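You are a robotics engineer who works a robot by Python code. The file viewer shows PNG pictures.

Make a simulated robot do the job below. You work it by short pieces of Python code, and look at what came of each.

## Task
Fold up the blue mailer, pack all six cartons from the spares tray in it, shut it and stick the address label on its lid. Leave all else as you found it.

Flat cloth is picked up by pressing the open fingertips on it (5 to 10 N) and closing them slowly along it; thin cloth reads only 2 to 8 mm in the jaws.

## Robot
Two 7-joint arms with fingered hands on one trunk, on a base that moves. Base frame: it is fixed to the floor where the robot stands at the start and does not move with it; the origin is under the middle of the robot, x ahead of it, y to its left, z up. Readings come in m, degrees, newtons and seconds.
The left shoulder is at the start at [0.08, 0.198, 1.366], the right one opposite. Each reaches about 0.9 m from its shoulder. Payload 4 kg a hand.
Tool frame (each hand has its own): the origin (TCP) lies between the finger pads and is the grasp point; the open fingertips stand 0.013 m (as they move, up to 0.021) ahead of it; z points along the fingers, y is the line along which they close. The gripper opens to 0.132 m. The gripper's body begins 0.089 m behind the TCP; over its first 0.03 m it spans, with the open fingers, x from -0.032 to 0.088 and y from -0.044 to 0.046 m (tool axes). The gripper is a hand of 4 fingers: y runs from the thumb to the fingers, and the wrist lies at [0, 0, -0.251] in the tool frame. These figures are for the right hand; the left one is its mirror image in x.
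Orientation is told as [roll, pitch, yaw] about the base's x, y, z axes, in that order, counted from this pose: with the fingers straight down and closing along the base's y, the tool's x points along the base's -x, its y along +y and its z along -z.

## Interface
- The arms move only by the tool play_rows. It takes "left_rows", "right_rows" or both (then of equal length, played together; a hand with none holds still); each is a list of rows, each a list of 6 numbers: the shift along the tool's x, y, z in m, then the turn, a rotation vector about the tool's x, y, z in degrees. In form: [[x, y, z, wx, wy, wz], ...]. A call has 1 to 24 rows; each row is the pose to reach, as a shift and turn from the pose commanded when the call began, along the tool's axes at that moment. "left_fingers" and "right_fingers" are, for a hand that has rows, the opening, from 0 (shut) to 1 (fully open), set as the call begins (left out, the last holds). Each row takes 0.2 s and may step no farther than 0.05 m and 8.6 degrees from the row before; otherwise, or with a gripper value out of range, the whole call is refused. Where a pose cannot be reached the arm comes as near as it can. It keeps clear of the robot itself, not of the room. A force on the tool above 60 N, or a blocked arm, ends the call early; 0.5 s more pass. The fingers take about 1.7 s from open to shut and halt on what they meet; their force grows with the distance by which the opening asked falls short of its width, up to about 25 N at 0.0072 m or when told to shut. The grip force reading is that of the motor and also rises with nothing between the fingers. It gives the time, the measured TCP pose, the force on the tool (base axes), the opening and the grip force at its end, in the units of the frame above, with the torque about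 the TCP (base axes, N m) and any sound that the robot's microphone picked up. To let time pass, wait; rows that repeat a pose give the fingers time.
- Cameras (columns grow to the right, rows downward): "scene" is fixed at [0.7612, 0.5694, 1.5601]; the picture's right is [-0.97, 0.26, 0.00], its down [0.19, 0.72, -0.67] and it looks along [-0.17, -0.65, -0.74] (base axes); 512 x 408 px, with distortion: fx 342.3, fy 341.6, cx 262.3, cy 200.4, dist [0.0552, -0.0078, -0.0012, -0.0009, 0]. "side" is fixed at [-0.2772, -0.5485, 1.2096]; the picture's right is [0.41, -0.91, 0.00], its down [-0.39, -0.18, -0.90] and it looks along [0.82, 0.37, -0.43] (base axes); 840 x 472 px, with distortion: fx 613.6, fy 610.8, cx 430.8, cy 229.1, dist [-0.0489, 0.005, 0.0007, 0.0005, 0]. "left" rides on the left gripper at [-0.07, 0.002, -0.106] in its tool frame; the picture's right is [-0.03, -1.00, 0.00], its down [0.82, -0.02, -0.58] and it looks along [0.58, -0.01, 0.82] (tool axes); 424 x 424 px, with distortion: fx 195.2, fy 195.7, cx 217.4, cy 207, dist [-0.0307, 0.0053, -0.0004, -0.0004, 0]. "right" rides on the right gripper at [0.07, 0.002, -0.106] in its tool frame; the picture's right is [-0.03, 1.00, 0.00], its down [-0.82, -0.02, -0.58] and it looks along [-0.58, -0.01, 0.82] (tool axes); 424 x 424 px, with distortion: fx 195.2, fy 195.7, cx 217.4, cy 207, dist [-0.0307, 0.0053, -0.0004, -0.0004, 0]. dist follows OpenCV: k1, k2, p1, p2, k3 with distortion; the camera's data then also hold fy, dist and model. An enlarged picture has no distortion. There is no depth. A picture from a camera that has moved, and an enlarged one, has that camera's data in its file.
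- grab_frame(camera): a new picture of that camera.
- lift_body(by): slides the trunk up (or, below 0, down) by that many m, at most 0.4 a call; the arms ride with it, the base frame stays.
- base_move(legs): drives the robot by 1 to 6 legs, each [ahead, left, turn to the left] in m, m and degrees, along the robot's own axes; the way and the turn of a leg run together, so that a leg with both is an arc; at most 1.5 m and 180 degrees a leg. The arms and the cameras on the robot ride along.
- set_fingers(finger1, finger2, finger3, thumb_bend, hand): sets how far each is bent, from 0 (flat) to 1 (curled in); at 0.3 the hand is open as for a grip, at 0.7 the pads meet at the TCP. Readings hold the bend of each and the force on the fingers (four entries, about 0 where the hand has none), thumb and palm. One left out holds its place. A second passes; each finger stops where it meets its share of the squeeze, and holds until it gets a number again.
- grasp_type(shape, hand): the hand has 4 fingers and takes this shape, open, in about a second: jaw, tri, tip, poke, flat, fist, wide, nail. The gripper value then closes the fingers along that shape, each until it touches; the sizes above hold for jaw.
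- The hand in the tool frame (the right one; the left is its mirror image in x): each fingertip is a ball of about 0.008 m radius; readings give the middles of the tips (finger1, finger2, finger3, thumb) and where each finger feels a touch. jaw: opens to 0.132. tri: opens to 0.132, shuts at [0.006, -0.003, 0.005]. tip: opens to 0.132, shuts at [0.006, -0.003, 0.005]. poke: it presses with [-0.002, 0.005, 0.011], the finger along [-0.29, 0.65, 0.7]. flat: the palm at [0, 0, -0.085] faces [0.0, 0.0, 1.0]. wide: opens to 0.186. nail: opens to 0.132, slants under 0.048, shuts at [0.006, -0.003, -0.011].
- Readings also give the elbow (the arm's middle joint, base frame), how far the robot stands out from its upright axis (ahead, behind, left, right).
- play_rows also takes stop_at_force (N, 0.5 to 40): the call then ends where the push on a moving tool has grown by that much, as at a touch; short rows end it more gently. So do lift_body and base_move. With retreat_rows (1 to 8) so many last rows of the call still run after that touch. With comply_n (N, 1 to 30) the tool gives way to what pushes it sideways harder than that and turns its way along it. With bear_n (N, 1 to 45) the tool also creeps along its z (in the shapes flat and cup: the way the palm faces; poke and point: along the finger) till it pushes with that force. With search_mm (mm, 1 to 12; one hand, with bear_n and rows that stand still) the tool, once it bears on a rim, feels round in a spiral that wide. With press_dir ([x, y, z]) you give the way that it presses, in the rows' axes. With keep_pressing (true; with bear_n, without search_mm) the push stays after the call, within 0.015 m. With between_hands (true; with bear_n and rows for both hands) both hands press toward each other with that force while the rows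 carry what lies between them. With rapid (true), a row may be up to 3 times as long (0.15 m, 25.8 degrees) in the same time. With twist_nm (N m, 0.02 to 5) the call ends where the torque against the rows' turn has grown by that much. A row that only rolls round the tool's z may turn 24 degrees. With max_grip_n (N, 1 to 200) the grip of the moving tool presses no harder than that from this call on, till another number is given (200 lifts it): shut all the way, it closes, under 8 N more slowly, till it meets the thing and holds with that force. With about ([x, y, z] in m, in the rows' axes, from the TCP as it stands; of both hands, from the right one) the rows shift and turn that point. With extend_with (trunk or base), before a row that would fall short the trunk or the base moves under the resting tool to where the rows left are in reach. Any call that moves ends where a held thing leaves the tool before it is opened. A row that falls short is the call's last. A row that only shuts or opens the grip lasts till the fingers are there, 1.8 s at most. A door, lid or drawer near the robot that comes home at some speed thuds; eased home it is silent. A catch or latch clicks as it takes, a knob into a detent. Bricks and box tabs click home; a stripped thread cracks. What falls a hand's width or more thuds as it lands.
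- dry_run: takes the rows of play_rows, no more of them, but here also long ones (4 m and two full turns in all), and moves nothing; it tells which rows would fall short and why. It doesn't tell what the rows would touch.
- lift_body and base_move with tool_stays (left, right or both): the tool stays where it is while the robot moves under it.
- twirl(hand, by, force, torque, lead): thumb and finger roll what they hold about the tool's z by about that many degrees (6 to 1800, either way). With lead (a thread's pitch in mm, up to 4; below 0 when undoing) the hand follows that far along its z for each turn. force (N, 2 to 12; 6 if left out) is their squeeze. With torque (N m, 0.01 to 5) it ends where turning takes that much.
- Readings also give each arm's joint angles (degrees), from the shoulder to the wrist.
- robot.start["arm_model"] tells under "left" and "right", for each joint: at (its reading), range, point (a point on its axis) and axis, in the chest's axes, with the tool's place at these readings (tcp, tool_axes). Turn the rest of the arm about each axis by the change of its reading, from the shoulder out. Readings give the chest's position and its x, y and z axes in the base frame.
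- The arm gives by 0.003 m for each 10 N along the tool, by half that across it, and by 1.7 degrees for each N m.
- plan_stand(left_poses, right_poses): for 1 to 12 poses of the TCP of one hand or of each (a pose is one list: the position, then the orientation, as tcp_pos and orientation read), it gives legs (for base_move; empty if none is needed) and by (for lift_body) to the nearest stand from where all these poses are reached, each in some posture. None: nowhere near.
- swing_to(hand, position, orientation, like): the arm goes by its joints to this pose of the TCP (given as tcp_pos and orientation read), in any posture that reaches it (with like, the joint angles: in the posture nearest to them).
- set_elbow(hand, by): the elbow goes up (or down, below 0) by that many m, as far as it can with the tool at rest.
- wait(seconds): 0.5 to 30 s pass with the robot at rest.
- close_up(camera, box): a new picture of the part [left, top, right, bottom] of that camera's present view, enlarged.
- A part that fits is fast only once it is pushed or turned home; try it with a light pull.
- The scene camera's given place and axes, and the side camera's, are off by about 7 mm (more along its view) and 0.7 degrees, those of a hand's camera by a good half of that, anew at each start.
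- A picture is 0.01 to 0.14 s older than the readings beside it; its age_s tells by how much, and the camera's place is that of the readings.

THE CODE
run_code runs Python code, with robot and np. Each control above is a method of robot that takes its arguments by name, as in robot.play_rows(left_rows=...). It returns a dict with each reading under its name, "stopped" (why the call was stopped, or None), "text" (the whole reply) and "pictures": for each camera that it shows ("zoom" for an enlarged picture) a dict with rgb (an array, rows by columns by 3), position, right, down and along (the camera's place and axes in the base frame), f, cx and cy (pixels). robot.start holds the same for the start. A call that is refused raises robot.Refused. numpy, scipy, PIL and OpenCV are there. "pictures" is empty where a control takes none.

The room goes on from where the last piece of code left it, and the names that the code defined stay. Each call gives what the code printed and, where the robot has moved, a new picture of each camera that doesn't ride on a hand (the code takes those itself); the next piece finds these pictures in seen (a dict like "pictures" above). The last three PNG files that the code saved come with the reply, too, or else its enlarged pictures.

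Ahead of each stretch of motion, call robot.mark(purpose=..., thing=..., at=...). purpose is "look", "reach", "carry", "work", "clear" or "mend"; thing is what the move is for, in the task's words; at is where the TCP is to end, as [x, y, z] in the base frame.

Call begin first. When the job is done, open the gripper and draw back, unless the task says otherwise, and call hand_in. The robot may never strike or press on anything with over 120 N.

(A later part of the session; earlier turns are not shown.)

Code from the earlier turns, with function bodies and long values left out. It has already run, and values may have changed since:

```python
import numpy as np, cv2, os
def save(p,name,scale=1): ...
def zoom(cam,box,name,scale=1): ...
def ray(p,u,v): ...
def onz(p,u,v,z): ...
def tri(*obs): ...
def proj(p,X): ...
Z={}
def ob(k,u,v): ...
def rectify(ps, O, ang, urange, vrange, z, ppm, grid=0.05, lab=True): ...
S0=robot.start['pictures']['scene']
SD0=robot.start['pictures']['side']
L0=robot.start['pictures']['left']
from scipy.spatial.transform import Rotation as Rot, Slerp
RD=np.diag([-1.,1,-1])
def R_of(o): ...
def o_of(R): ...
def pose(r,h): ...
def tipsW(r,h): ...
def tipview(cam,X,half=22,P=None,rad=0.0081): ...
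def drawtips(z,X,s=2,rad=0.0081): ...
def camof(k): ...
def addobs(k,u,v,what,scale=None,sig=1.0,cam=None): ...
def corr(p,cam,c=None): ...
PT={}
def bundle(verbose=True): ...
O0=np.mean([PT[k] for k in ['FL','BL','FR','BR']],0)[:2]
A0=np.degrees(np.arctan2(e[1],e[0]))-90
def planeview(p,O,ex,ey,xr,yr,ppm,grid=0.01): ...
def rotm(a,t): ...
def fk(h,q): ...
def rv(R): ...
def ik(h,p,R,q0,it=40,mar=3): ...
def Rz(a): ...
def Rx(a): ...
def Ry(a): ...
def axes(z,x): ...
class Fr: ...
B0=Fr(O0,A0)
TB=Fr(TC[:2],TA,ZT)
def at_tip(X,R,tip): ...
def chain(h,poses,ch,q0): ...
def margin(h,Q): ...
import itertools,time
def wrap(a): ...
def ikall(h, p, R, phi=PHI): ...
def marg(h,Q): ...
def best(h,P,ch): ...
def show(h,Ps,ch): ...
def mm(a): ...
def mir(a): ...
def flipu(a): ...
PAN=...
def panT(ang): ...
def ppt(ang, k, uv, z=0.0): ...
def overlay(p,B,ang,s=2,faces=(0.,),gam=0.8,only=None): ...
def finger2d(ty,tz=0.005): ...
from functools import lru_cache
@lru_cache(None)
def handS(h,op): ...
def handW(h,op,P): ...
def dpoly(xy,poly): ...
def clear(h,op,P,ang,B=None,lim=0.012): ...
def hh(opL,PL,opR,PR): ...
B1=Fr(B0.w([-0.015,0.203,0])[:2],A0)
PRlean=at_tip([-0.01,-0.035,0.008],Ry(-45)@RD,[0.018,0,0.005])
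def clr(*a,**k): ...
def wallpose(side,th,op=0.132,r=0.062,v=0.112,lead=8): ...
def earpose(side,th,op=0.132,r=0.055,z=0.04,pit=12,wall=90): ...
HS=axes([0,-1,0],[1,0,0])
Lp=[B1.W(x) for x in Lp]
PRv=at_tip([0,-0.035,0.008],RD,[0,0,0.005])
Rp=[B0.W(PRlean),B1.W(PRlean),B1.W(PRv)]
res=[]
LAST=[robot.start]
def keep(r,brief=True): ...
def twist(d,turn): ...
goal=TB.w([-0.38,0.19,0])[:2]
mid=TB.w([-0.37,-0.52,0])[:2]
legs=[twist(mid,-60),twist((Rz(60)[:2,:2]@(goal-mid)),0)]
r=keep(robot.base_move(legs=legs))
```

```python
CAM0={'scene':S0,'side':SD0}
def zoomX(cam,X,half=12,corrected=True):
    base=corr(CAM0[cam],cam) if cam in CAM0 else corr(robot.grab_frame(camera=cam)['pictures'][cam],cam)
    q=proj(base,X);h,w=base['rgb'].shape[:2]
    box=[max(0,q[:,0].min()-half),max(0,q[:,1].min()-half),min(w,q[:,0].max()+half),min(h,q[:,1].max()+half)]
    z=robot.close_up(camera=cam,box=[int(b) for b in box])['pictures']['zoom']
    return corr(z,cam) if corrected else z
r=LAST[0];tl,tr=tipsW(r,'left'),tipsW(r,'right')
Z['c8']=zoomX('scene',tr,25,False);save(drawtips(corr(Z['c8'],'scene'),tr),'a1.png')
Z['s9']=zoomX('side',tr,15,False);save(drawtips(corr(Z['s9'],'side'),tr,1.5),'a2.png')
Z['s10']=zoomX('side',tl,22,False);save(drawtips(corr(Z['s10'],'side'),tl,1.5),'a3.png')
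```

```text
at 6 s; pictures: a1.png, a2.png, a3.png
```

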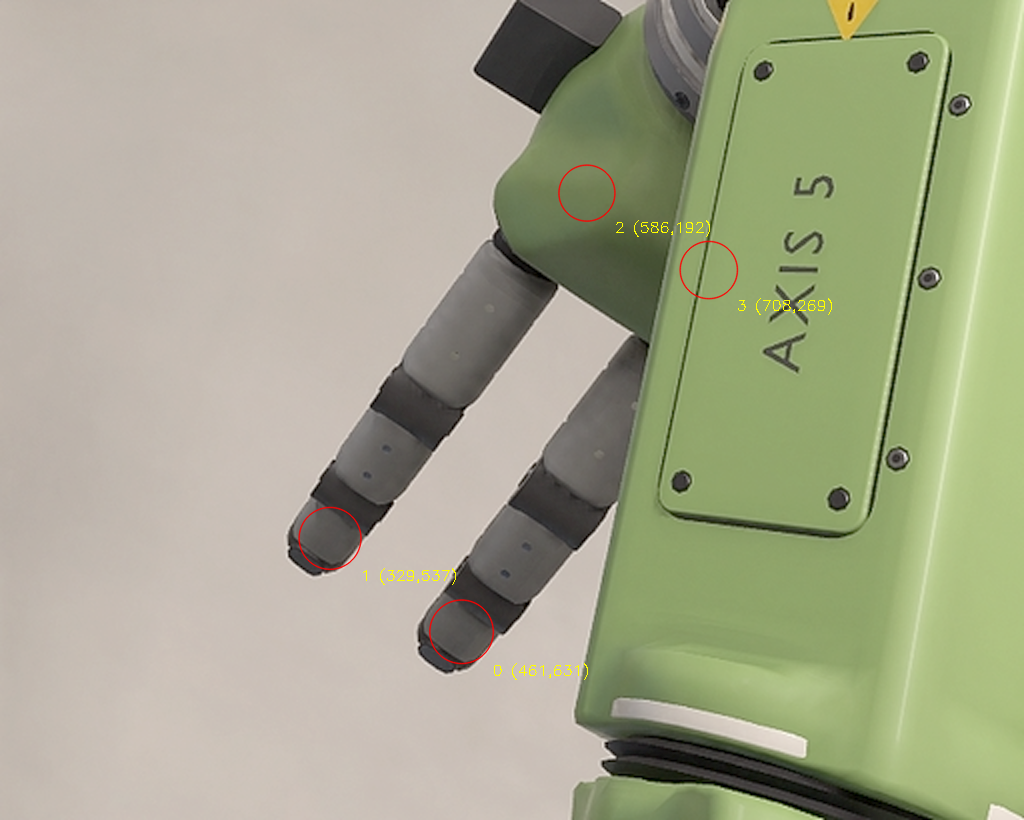

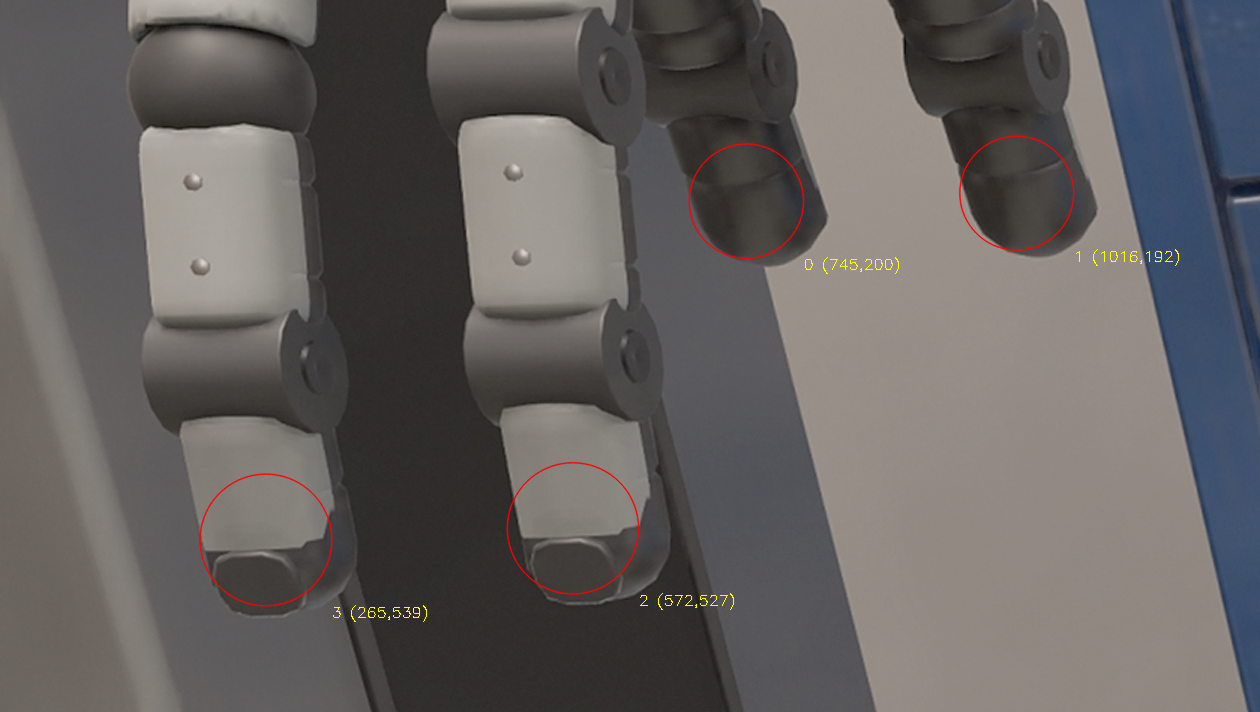

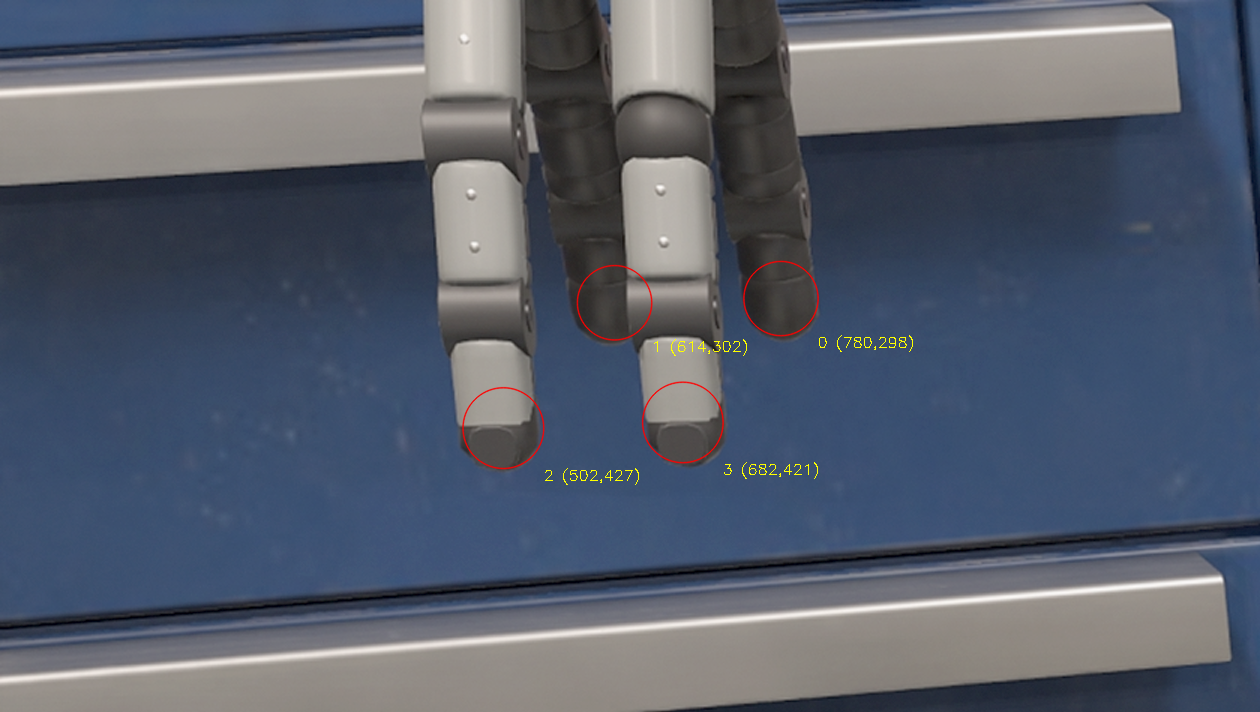

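```python
for k,u,v,X in [('c8',322,538,tr[1]),('c8',453,634,tr[0]),('s9',758,203,tr[0]),('s9',1029,195,tr[1]),('s9',281,544,tr[3]),('s9',595,533,tr[2]),('s10',780,300,tl[0]),('s10',684,424,tl[3]),('s10',499,428,tl[2])]:
    addobs(k,u,v,X,sig=0.001*Z[k]['f']/np.linalg.norm(X-Z[k]['position']))
bundle()
O0n=np.mean([PT[k] for k in ['FL','BL','FR','BR']],0);e=(PT['Ltip_f']-PT['Rtip_f']);print(O0n,np.degrees(np.arctan2(e[1],e[0]))-90,O0,A0)
_hS=handS.__wrapped__
@lru_cache(None)
def handS(h,op):
    S,N=_hS(h,op);sg=1 if h=='right' else -1
    return np.vstack([S,[[-sg*.04,0,-.125,.017]]]),np.append(N,'block')
def chest(r=None):
    r=r or LAST[0];A=np.array(r['chest axes']);return np.array(r['chest position']),np.degrees(np.arctan2(A[0][1],A[0][0]))
def up(P,d): return P[0]+np.array([0,0,d]),P[1]
def sh(P,d): return P[0]+np.array(d,float),P[1]
DZ=1.364-1.135
PR1=up(B0.W(PRlean),DZ+0.03);PL1=up(B1.W(sh(wallpose('B',-8),[0.02,0.10,0])),DZ)
c,a=chest()
for h,P in (('right',PR1),('left',PL1)):
    m,Q=best(h,P,(c,a));print(h,P[0],o_of(P[1]),m,Q.round())
    q0=np.radians(LAST[0][h+'_joint angles']);q1=np.radians(Q[1])
    print(np.array([c+Rz(a)@fk(h,q0+(q1-q0)*t)[0] for t in np.linspace(0,1,9)]).round(2))
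```

```text
scene [ 1.1076 -7.2077 -5.8562] [ 0.1656 -0.0049 -0.296 ]
side [-4.1933 -4.5449 -3.8959] [ 0.1276 -0.009   0.1943]
right [-1.7931 -0.8     3.5181] [0.0824 0.0894 0.0765]
left [-0. -0.  0.] [-0.  0. -0.]
ztop [np.float64(0.7619312422282538)] 0.00036990592156926764 rms 0.5985491744174783
FL sd [0.0007 0.0005 0.0004]
big side [ 0.209  -0.3929  0.926 ] [-2.3344  0.3744]
big side [0.3407 0.362  0.9253] [2.743 0.24 ]
big side [0.2697 0.2731 0.9281] [-2.1638 -0.4729]
[ 0.7007 -0.0013  0.7618] -32.57054701233652 [ 0.7007 -0.0013] -32.57375946583188
right [ 0.6812 -0.0303  1.0451] [  0.     -45.     -32.5738] [-1.8654 53.446 ] [[  27.    7.   83.    6. -166.   82.    7.]
 [  27.   14.   42.   57.   66. -101. -107.]]
[[ 0.33  0.33  0.93]
 [ 0.2   0.3   0.97]
 [ 0.13  0.22  1.06]
 [ 0.14  0.11  1.18]
 [ 0.24 -0.    1.26]
 [ 0.4  -0.08  1.28]
 [ 0.55 -0.11  1.23]
 [ 0.66 -0.08  1.14]
 [ 0.68 -0.03  1.05]]
left [1.0323 0.2792 0.8961] [-94.      -0.     -32.5738] [ 8.9069 13.5855] [[  20.   32.   -3.   24. -116.  105. -161.]
 [  20.   31.    3.   16.  131. -105.   83.]]
[[1.06 0.57 0.93]
 [1.17 0.58 0.89]
 [1.27 0.55 0.89]
 [1.34 0.49 0.89]
 [1.35 0.4  0.9 ]
 [1.32 0.31 0.9 ]
 [1.24 0.25 0.9 ]
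 [1.14 0.24 0.9 ]
 [1.03 0.28 0.9 ]]
at 6 s; pictures: none, as the robot has not moved
```

```python
def fl(a): return [float(x) for x in a]
def swing(h,P,br=1,like=None):
    m,Q=best(h,P,chest())
    return keep(robot.swing_to(hand=h,position=fl(P[0]),orientation=fl(o_of(P[1])),like=fl(Q[br] if like is None else like)))
robot.mark(purpose='reach',thing='blue mailer',at=fl(PR1[0]))
try:
    r=swing('right',PR1);print(r['right_tcp_pos'],r['right_orientation'],r['right_joint angles'],r['time_s'])
except robot.Refused as e: print('refused',e)
```

```text
[0.6812, -0.0309, 1.0441] [0.1, -45.0, -32.8] [26.9, 14.0, 38.4, 60.5, 66.2, -100.8, -107.2] 12.3
at 12 s; pictures: scene, side
```

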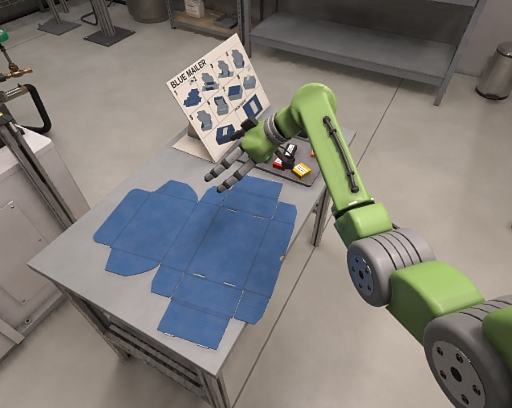

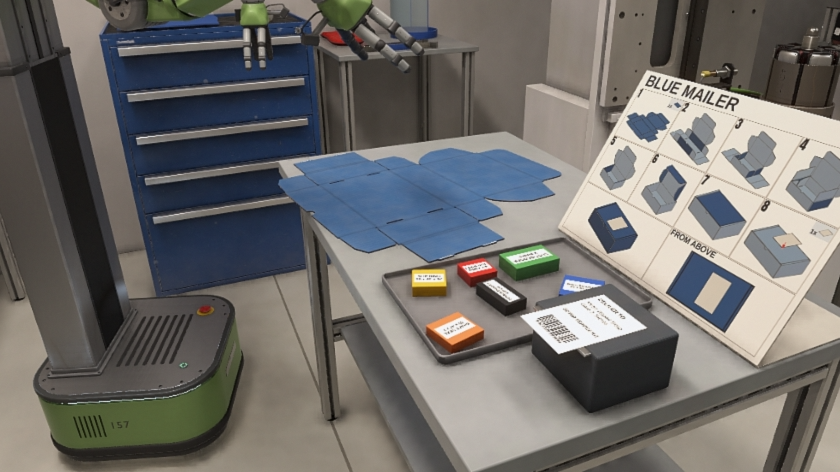

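```python
robot.mark(purpose='reach',thing='blue mailer, back wall',at=fl(PL1[0]))
try:
    r=swing('left',PL1);print(r['left_tcp_pos'],r['left_orientation'],r['left_joint angles'],r['time_s'])
    Z['l1']=robot.grab_frame(camera='left')['pictures']['left'];Z['r2']=robot.grab_frame(camera='right')['pictures']['right']
    save(overlay(corr(Z['l1'],'left'),B0,{},2.5),'a1.png');save(overlay(corr(Z['r2'],'right'),B0,{},2.5),'a2.png')
except robot.Refused as e: print('refused',e)
```

```text
refused NaN is not a number from -1000 to 1000
at 12 s; pictures: none, as the robot has not moved
```

```python
print(LAST[0]['text']);print(chest(),best('left',PL1,chest()))
```

```text
time_s: 12.3
left_tcp_pos: [1.0589, 0.5644, 0.9311]
left_orientation: [0.1, 0.1, -59.5]
left_wrist_force: [-0.3, -1.0, 0.2]
left_ft_torque: [0.04, -0.03, -0.03]
left_opening: 0.1321
left_grasp_force: 0.0
left_shape: jaw
left_bend: [0.3, 0.3, 0.3, 0.3]
left_finger forces: [0.0, 0.0, 0.0, 0.0, 0.0, 0.0]
left_fingertips: [[-0.0182, 0.0741, 0.0049], [0.0174, 0.0746, 0.0051], [0.0178, -0.0737, 0.0052], [-0.0176, -0.0743, 0.0048]]
left_joint angles: [18.1, -38.6, 61.4, 89.1, 121.2, 146.2, -166.9]
left_elbow: [0.8347, 0.7627, 1.104]
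right_tcp_pos: [0.6812, -0.0309, 1.0441]
right_orientation: [0.1, -45.0, -32.8]
right_wrist_force: [-0.1, 0.0, 0.4]
right_ft_torque: [0.0, -0.02, -0.01]
right_opening: 0.1322
right_grasp_force: 0.0
right_shape: jaw
right_bend: [0.3, 0.3, 0.3, 0.3]
right_finger forces: [0.1, 0.0, 0.1, 0.0, 0.1, 0.1]
right_fingertips: [[0.018, 0.0742, 0.005], [-0.0184, 0.0746, 0.0052], [-0.0181, -0.074, 0.005], [0.0178, -0.0739, 0.0051]]
right_joint angles: [26.9, 14.0, 38.4, 60.5, 66.2, -100.8, -107.2]
right_elbow: [0.5142, 0.3642, 1.1382]
trunk travel left (down, up): [-0.775, 0.065]
robot x, y, heading: [0.6297, 0.7258, -59.6]
stands out: [0.74, 0.275, 0.371, 0.476]
chest position: [0.6303, 0.7232, 1.3751]
chest axes: [[0.5076, -0.8616, -0.0019], [0.8616, 0.5076, 0.0005], [0.0005, -0.0019, 1.0]]
(array([0.6303, 0.7232, 1.3751]), np.float64(-59.49610916422566)) (array([-99., -99.]), array([[  20.4459,       nan,       nan,       nan, -123.4193,  116.8066,  130.9194],
       [  20.4459,       nan,       nan,       nan,  134.7922, -116.8066,   29.1309]]))
at 12 s; pictures: none, as the robot has not moved
```

```python
c,a=chest()
for zc in (1.08,1.10,1.12,1.14):
    cc=np.array([c[0],c[1],zc]);print(zc,[int(best('left',P,(cc,a))[0][1]) for P in Lp],[int(best('right',P,(cc,a))[0][1]) for P in Rp])
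DZ=c[2]-1.115
PL1=up(B1.W(sh(wallpose('B',-8),[0.0,0.09,0.02])),DZ);print(PL1[0],best('left',PL1,chest()))
print(B0.l(pose(LAST[0],'right')[0])-PRlean[0],DZ)
```

```text
1.08 [31, 30, 34, 45, 50, 33, 23, 25, 21, 24, 12, 29, 52, 49, 38, 39, 40, 20, 7] [48, 47, 15]
1.1 [25, 24, 34, 44, 48, 35, 24, 25, 20, 26, 13, 28, 52, 52, 39, 36, 40, 22, 9] [48, 46, 17]
1.12 [18, 18, 25, 42, 49, 30, 27, 20, 22, 28, 15, 29, 50, 52, 38, 37, 41, 26, 15] [48, 46, 21]
1.14 [-99, -99, 24, 37, 51, 28, 28, 22, 25, 30, 17, 31, 47, 49, 39, 38, 41, 31, 15] [49, 46, 23]
[1.0101 0.2815 0.9472] (array([28.0802, 32.876 ]), array([[  18.7078,    7.2929,   20.8439,   39.8632, -114.4501,  101.0677, -143.9198],
       [  18.7078,    7.2929,   20.8439,   39.8632,  128.0888, -101.0677,   98.6191]]))
[ 0.0003 -0.0005  0.258 ] 0.2601
at 12 s; pictures: none, as the robot has not moved
```

```python
DZ=0.252
PL1=up(B1.W(sh(wallpose('B',-8),[0.0,0.09,0.02])),DZ)
robot.mark(purpose='reach',thing='blue mailer, back wall',at=fl(PL1[0]))
try:
    r=swing('left',PL1);print(r['left_tcp_pos'],r['left_orientation'],r['left_joint angles'],r['time_s'],r['chest position'],r['right_tcp_pos'])
    Z['l1']=robot.grab_frame(camera='left')['pictures']['left'];Z['r2']=robot.grab_frame(camera='right')['pictures']['right']
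    save(overlay(corr(Z['l1'],'left'),B0,{},2.5),'a1.png');save(overlay(corr(Z['r2'],'right'),B0,{},2.5),'a2.png')
except robot.Refused as e: print('refused',e)
```

```text
[1.0099, 0.2824, 0.9402] [-93.8, -0.1, -32.8] [18.7, 2.5, 36.1, 26.6, 128.6, -101.7, 95.9] 19.4 [0.6314, 0.7235, 1.3601] [0.6816, -0.031, 1.0451]
at 19 s; pictures: scene, side, a1.png, a2.png
```

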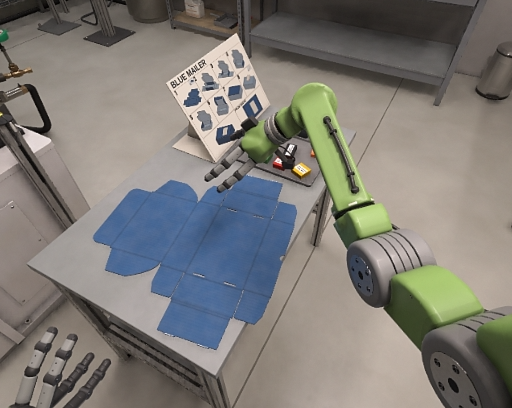

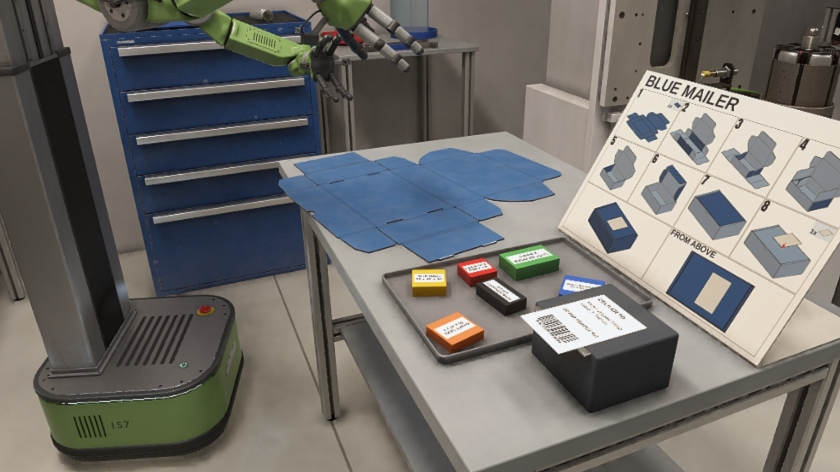

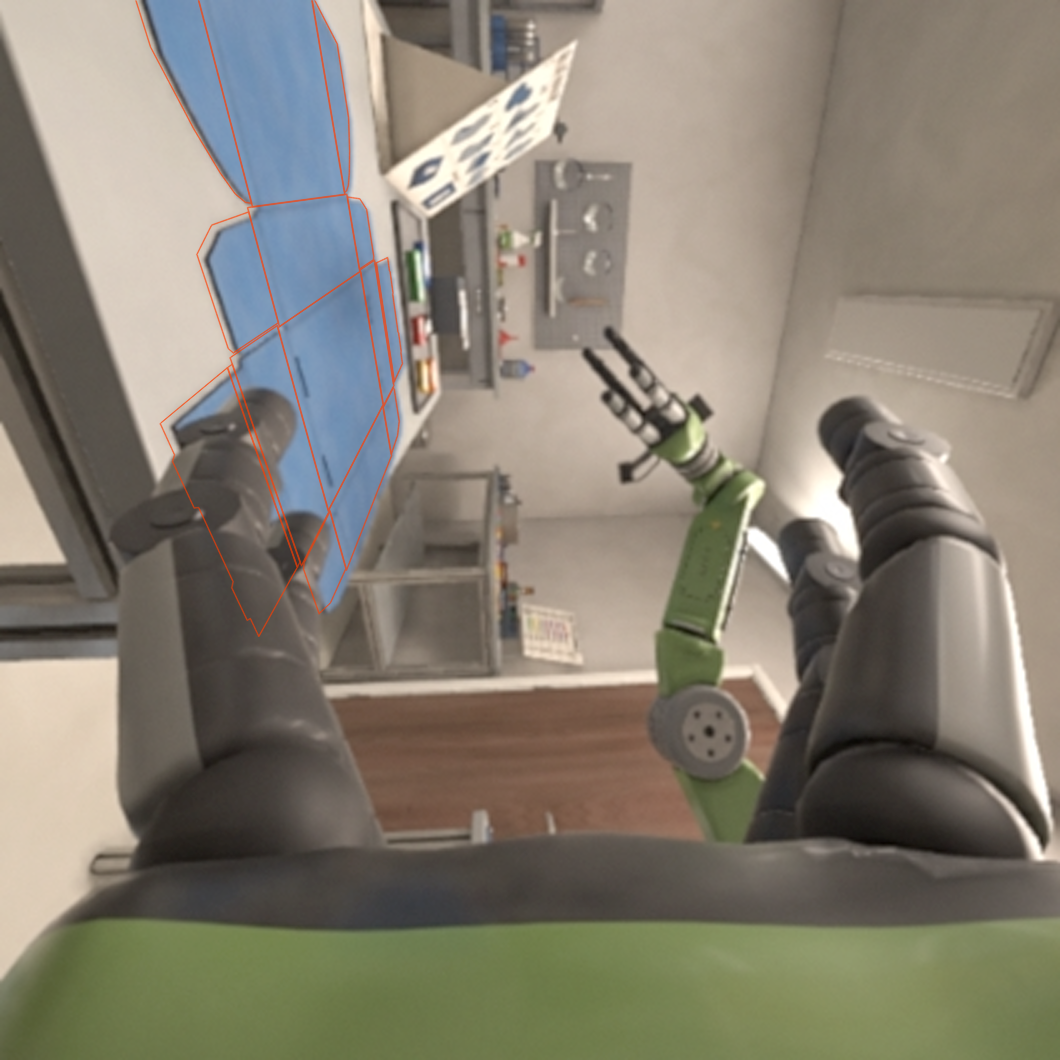

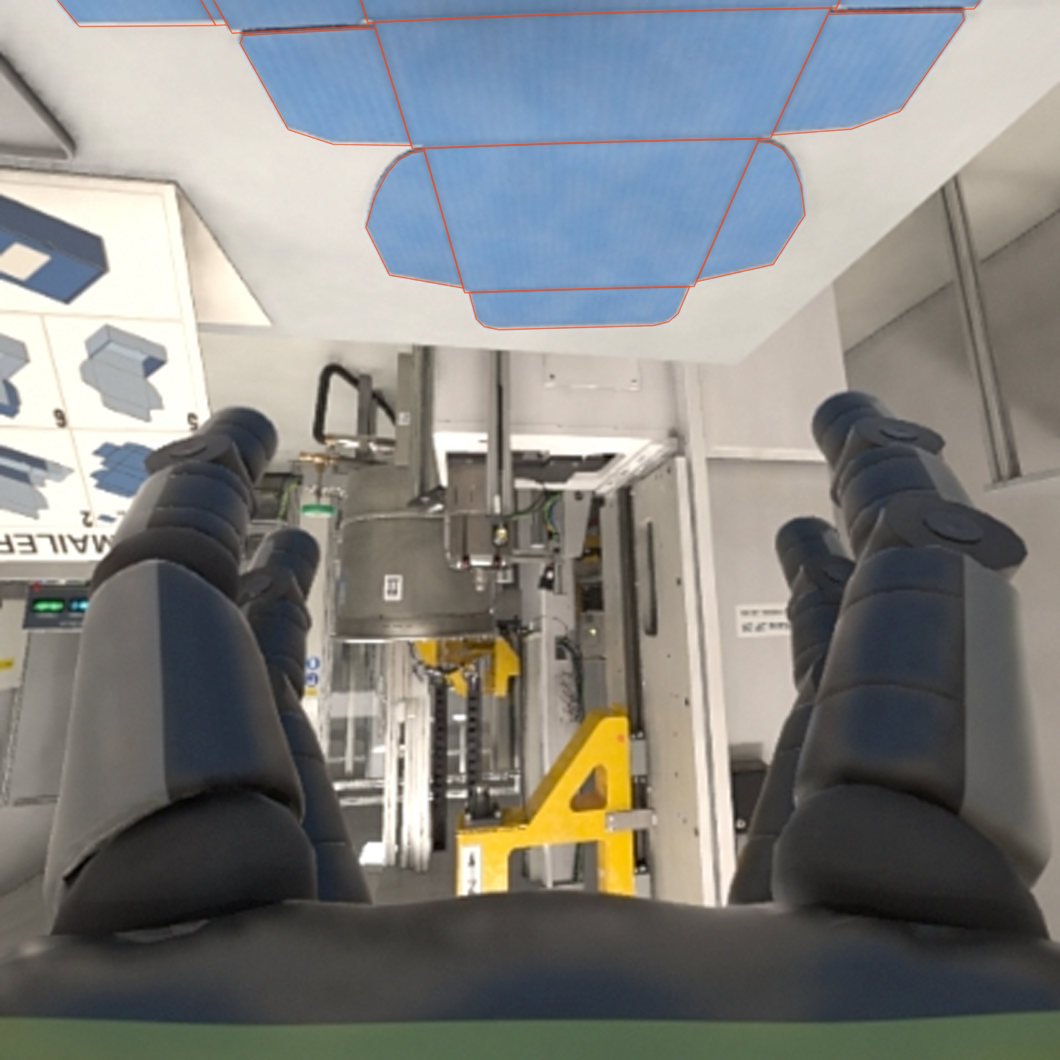

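```python
r=LAST[0]
Z['l2']=robot.close_up(camera='left',box=[50,60,180,190])['pictures']['zoom']
save(cv2.resize(Z['l2']['rgb'],None,fx=2.5,fy=2.5,interpolation=cv2.INTER_CUBIC),'a1.png')
X=np.vstack([tipsW(r,'left'),tipsW(r,'right')])
save(drawtips(corr(Z['l1'],'left'),X,2.5),'a2.png')
Z['c9']=zoomX('scene',tipsW(r,'left'),12,False);save(drawtips(corr(Z['c9'],'scene'),tipsW(r,'left')),'a3.png')
```

```text
at 19 s; pictures: a1.png, a2.png, a3.png
```

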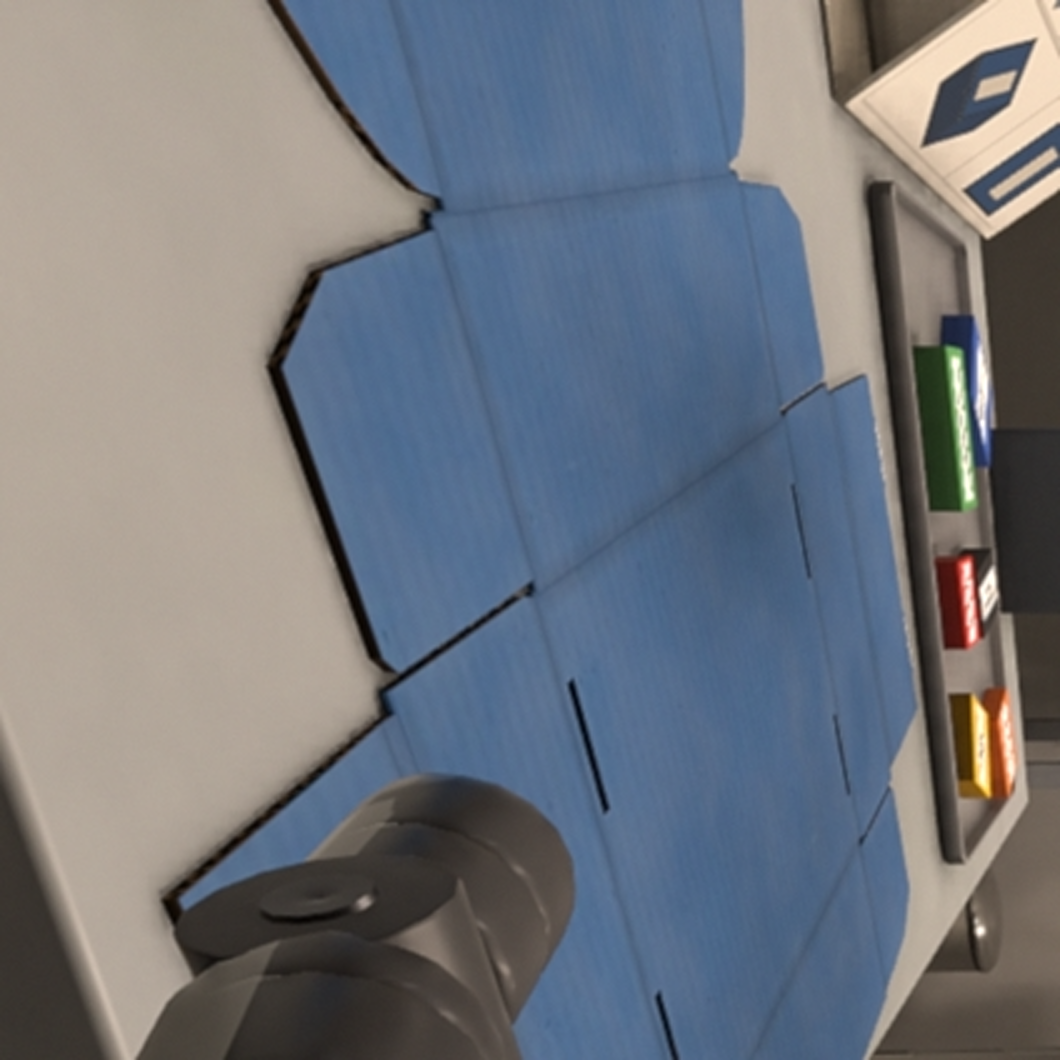

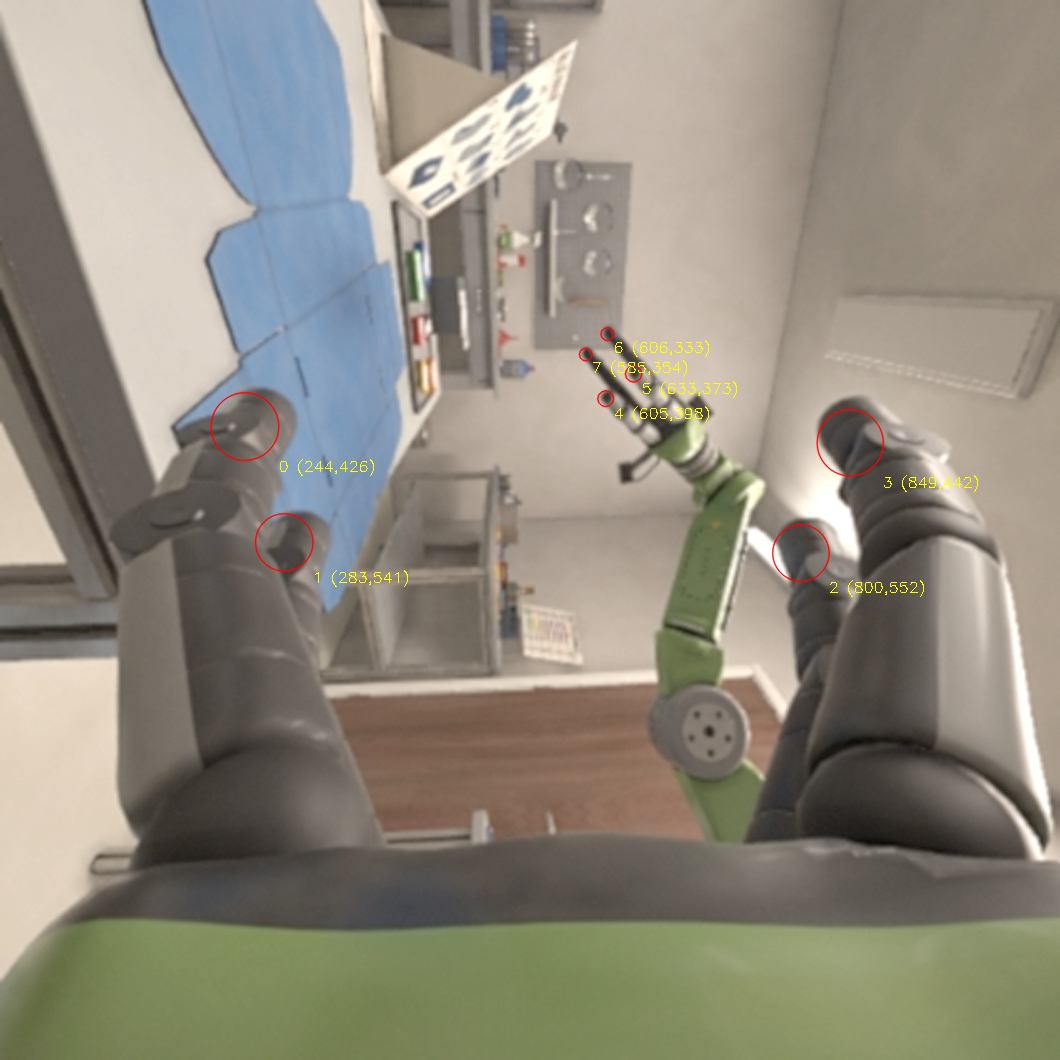

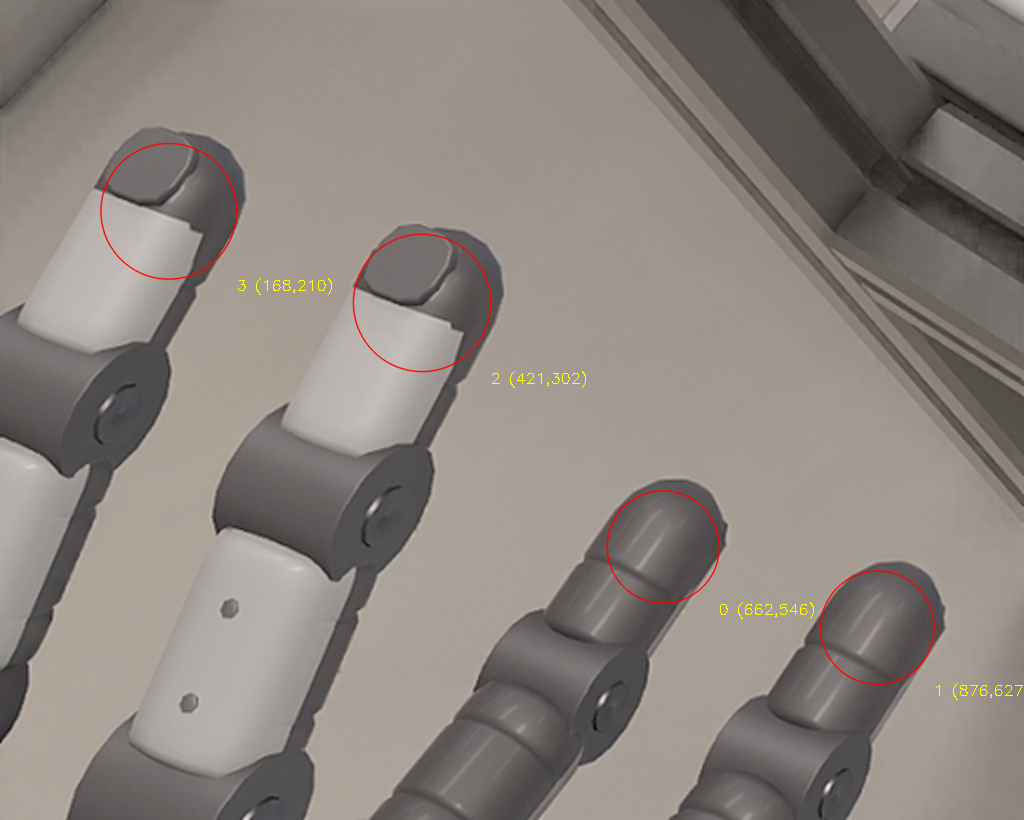

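```python
r=LAST[0];tl,tr=tipsW(r,'left'),tipsW(r,'right')
for k,u,v,X in [('c9',175,198,tl[3]),('c9',432,294,tl[2]),('c9',668,537,tl[0]),('c9',884,620,tl[1])]: addobs(k,u,v,X,sig=0.001*Z[k]['f']/np.linalg.norm(X-Z[k]['position']))
for u,v,X in [(259,425,tl[0]),(298,541,tl[1]),(806,548,tl[2]),(856,433,tl[3])]: addobs('l1',u,v,X,sig=1.5)
for u,v,uv in [(283,368,[139,200]),(322,273,[151,175]),(180,902,[76,280.7]),(863,376,[76,-280.7]),(779,186,[151,-175]),(917,706,[-76,-280.7]),(388,690,[83,201.3])]:
    addobs('l2',u,v,B0.w([uv[0]/1000,uv[1]/1000,0]),sig=1.0)
addobs('l2',535,592,'BL');addobs('l2',782,413,'BR');addobs('l2',862,842,'FR');addobs('l2',962,347,'green3');addobs('l2',977,509,'green1')
bundle()
CMD={}
def sync(*hs):
    for h in hs or ('left','right'): CMD[h]=pose(LAST[0],h)
def rel(P0,P): return fl(P0[1].T@(P[0]-P0[0]))+fl(np.degrees(rv(P0[1].T@P[1])))
def stat(r,B=None):
    for h in ('left','right'):
        p,R=pose(r,h);F=np.array(r[h+'_wrist_force']);M=np.array(r[h+'_ft_torque'])
        if B is not None: p=B.l(p);F=F@B.R;M=M@B.R;R=B.R.T@R
        print(h[0].upper(),(p*1000).round(1),'z',R[:,2].round(2),'F',F.round(1),'M',M.round(2),'op',r[h+'_opening'],'grip',r[h+'_grasp_force'],'ff',r[h+'_finger forces'],'q',np.round(r[h+'_joint angles']).astype(int))
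    print('t',r['time_s'],'chest z',r['chest position'][2])
robot.mark(purpose='reach',thing='blue mailer',at=fl(B0.W(PRlean)[0]))
r=keep(robot.lift_body(by=-0.252));stat(r,B0);print(PRlean[0]);sync()
```

```text
scene [-0.2976 -7.4512 -6.7887] [ 0.1313  0.0587 -0.3475]
side [-4.043  -4.5006 -3.5615] [ 0.1302 -0.0253  0.1964]
right [-1.729  -0.7662  3.6542] [0.0756 0.1048 0.0656]
left [-2.6698  0.9068 -4.0132] [ 0.0234 -0.3529  0.4887]
ztop [np.float64(0.7617163801490737)] 0.0003013734754101554 rms 0.7257895933996292
FL sd [0.0005 0.0005 0.0004]
big scene [0.3407 0.362  0.9253] [-2.4618 -0.1735]
big side [ 0.209  -0.3929  0.926 ] [-2.2438  0.3852]
big side [0.3407 0.362  0.9253] [2.7871 0.2344]
big side [0.2697 0.2731 0.9281] [-2.1783 -0.4795]
big left [1.02   0.2642 0.8666] [2.3635 0.8972]
big left [ 0.6137 -0.2787  0.7618] [ 2.0824 -0.8808]
big left green3 [-5.2698  0.5225]
L [107.4 405.1 -74.9] z [-0.   -1.    0.07] F [ 0.4 -0.5 -0.3] M [ 0.01 -0.02 -0.02] op 0.1321 grip 0.1 ff [0.0, 0.0, 0.1, 0.1, 0.0, 0.1] q [  19    3   35   27  129 -102   96]
R [ -1.  -34.4  31.8] z [ 0.71 -0.   -0.71] F [-1.  -1.   0.6] M [-0.01 -0.01 -0.01] op 0.1322 grip 0.0 ff [0.1, 0.0, 0.0, 0.0, 0.0, 0.0] q [  27   12   44   57   66 -101 -107]
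t 22.9 chest z 1.1117
[-0.0008 -0.035   0.0243]
at 23 s; pictures: scene, side
```

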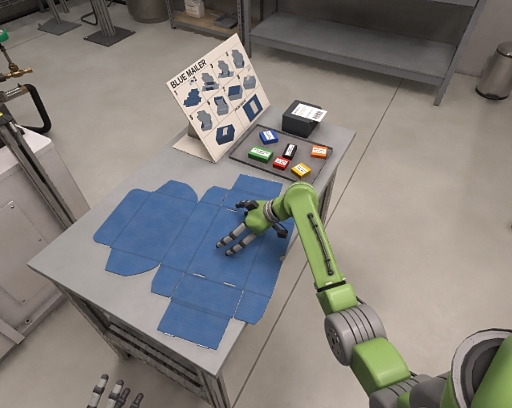

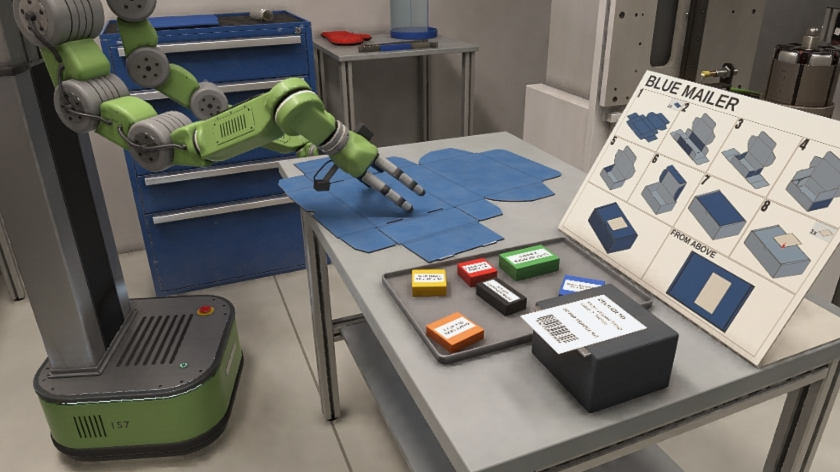

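```python
def lerpP(P,Q,t): return P[0]+(Q[0]-P[0])*t,Rot.from_rotvec(rv(Q[1]@P[1].T)*t).as_matrix()@P[1]
def ease(n):
    t=np.arange(1,n+1)/n;return t*t*(3-2*t)*0.6+0.4*t
def line(P,Q,n): return [lerpP(P,Q,t) for t in ease(n)]
def play(left=None,right=None,lf=None,rf=None,B=None,quiet=False,**kw):
    a={}
    n=max(len(left or []),len(right or []))
    for h,Ps,f in (('left',left,lf),('right',right,rf)):
        if Ps:
            Ps=list(Ps)+[Ps[-1]]*(n-len(Ps));a[h+'_rows']=[rel(CMD[h],P) for P in Ps]
            if f is not None: a[h+'_fingers']=float(np.clip(f/0.132,0,1))
    r=keep(robot.play_rows(**a,**kw))
    for h,Ps in (('left',left),('right',right)):
        if Ps:
            CMD[h]=Ps[-1]
            if r.get('stopped') or 'bear_n' in kw or 'comply_n' in kw: CMD[h]=pose(r,h)
    if not quiet: stat(r,B or BX[0])
    return r
def down(h): return fl(CMD[h][1].T@np.array([0,0,-1.]))
BX=[B0]
PLw=B1.W(sh(wallpose('B',-12),[0.004,0.06,0]));print(clr('left',.132,B1.L(PLw),{},B1,0.03),best('left',PLw,chest())[0])
r=play(left=line(CMD['left'],PLw,4),right=line(CMD['right'],up(B0.W(PRlean),-0.0005),4))
```

```text
{'eBL': (11.0, 'f+1-1.3'), 'oL': (23.3, 'f+1-1.3'), 'sL': (27.8, 'f+1-1.1'), 'iL': (29.2, 'f+1-1.1')} [27.4832 28.8352]
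| left joints allow a turn about the tool's z of: [270.0, -80.0]
| right joints allow a turn about the tool's z of: [300.0, -70.0]
L [107.7 374.3 -96. ] z [ 0.   -1.    0.07] F [-0.5  1.   0.3] M [-0.02 -0.01 -0.01] op 0.1321 grip 0.1 ff [0.0, 0.0, 0.1, 0.0, 0.0, 0.0] q [ 14  11  27  22 130 -98  92]
R [ -0.7 -36.2  25. ] z [ 0.71 -0.   -0.71] F [-0.8  1.1  3.3] M [ 0.06  0.04 -0.02] op 0.1322 grip 0.1 ff [2.3, 0.0, 0.0, 0.0, 1.5, 0.0] q [  27   12   44   56   66 -100 -108]
t 24.8 chest z 1.1117
at 25 s; pictures: scene, side
```

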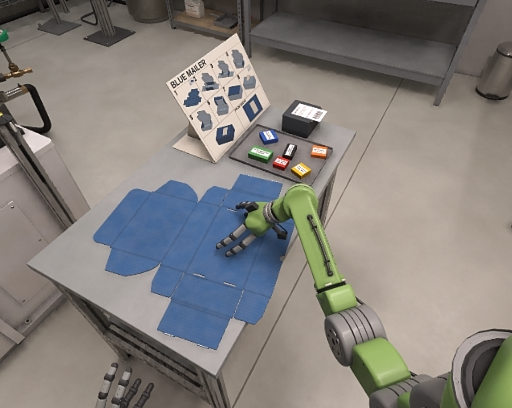

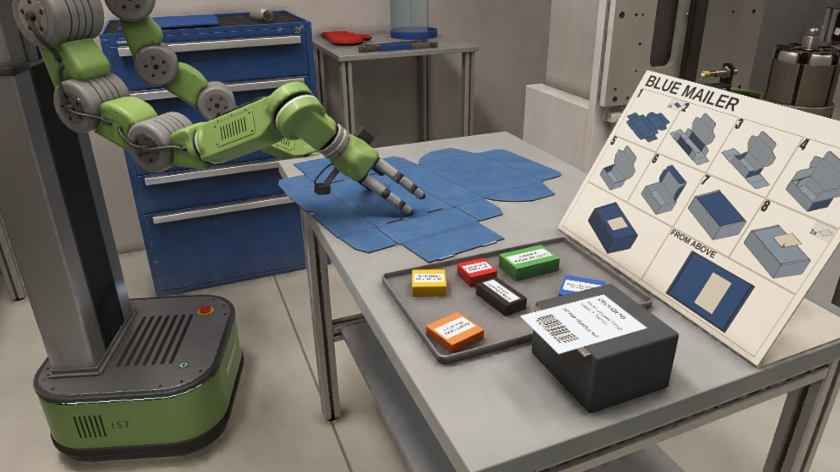

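```python
PR2=up(B1.W(PRlean),-0.0005)
robot.mark(purpose='work',thing='blue mailer: slide its flaps over the table edge',at=fl(PR2[0]))
r=play(right=line(CMD['right'],PR2,15),bear_n=5,press_dir=down('right'),keep_pressing=True,B=B1)
BX[0]=B1
def boxview(cam,B=None,ang=None,X=None,name='a1.png',half=8,s=None,ov=True,faces=(0.,)):
    B=B or BX[0];ang=ANG if ang is None else ang
    X=B.w(np.concatenate([ppt(ang,k,PAN[k][1]) for k in PAN]) if X is None else X)
    z=zoomX(cam,X,half);s=s or {'side':1.5,'scene':2}.get(cam,2.5)
    if ov: save(overlay(z,B,ang,s,faces),name)
    else: save(cv2.resize(z['rgb'],None,fx=s,fy=s,interpolation=cv2.INTER_CUBIC),name)
    z['s']=s;return z
ANG={}
z1=boxview('scene');z2=boxview('side',name='a2.png')
```

```text
| right joints allow a turn about the tool's z of: [140.0, -90.0]
L [122.6 171.5 -96.2] z [ 0.   -1.    0.07] F [ 0.4 -0.7  0.1] M [ 0.    0.04 -0.01] op 0.1321 grip 0.1 ff [0.0, 0.0, 0.0, 0.0, 0.0, 0.0] q [ 14  11  27  22 130 -98  92]
R [ -1.1 -35.4  26. ] z [ 0.71  0.   -0.71] F [-0.2 -2.6  4.6] M [ 0.07  0.03 -0.06] op 0.1322 grip 0.1 ff [3.5, 0.0, 0.0, 0.1, 1.7, 0.1] q [   8  -23   57   88   55 -100  -89]
t 28.3 chest z 1.1115
at 28 s; pictures: scene, side, a1.png, a2.png
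```

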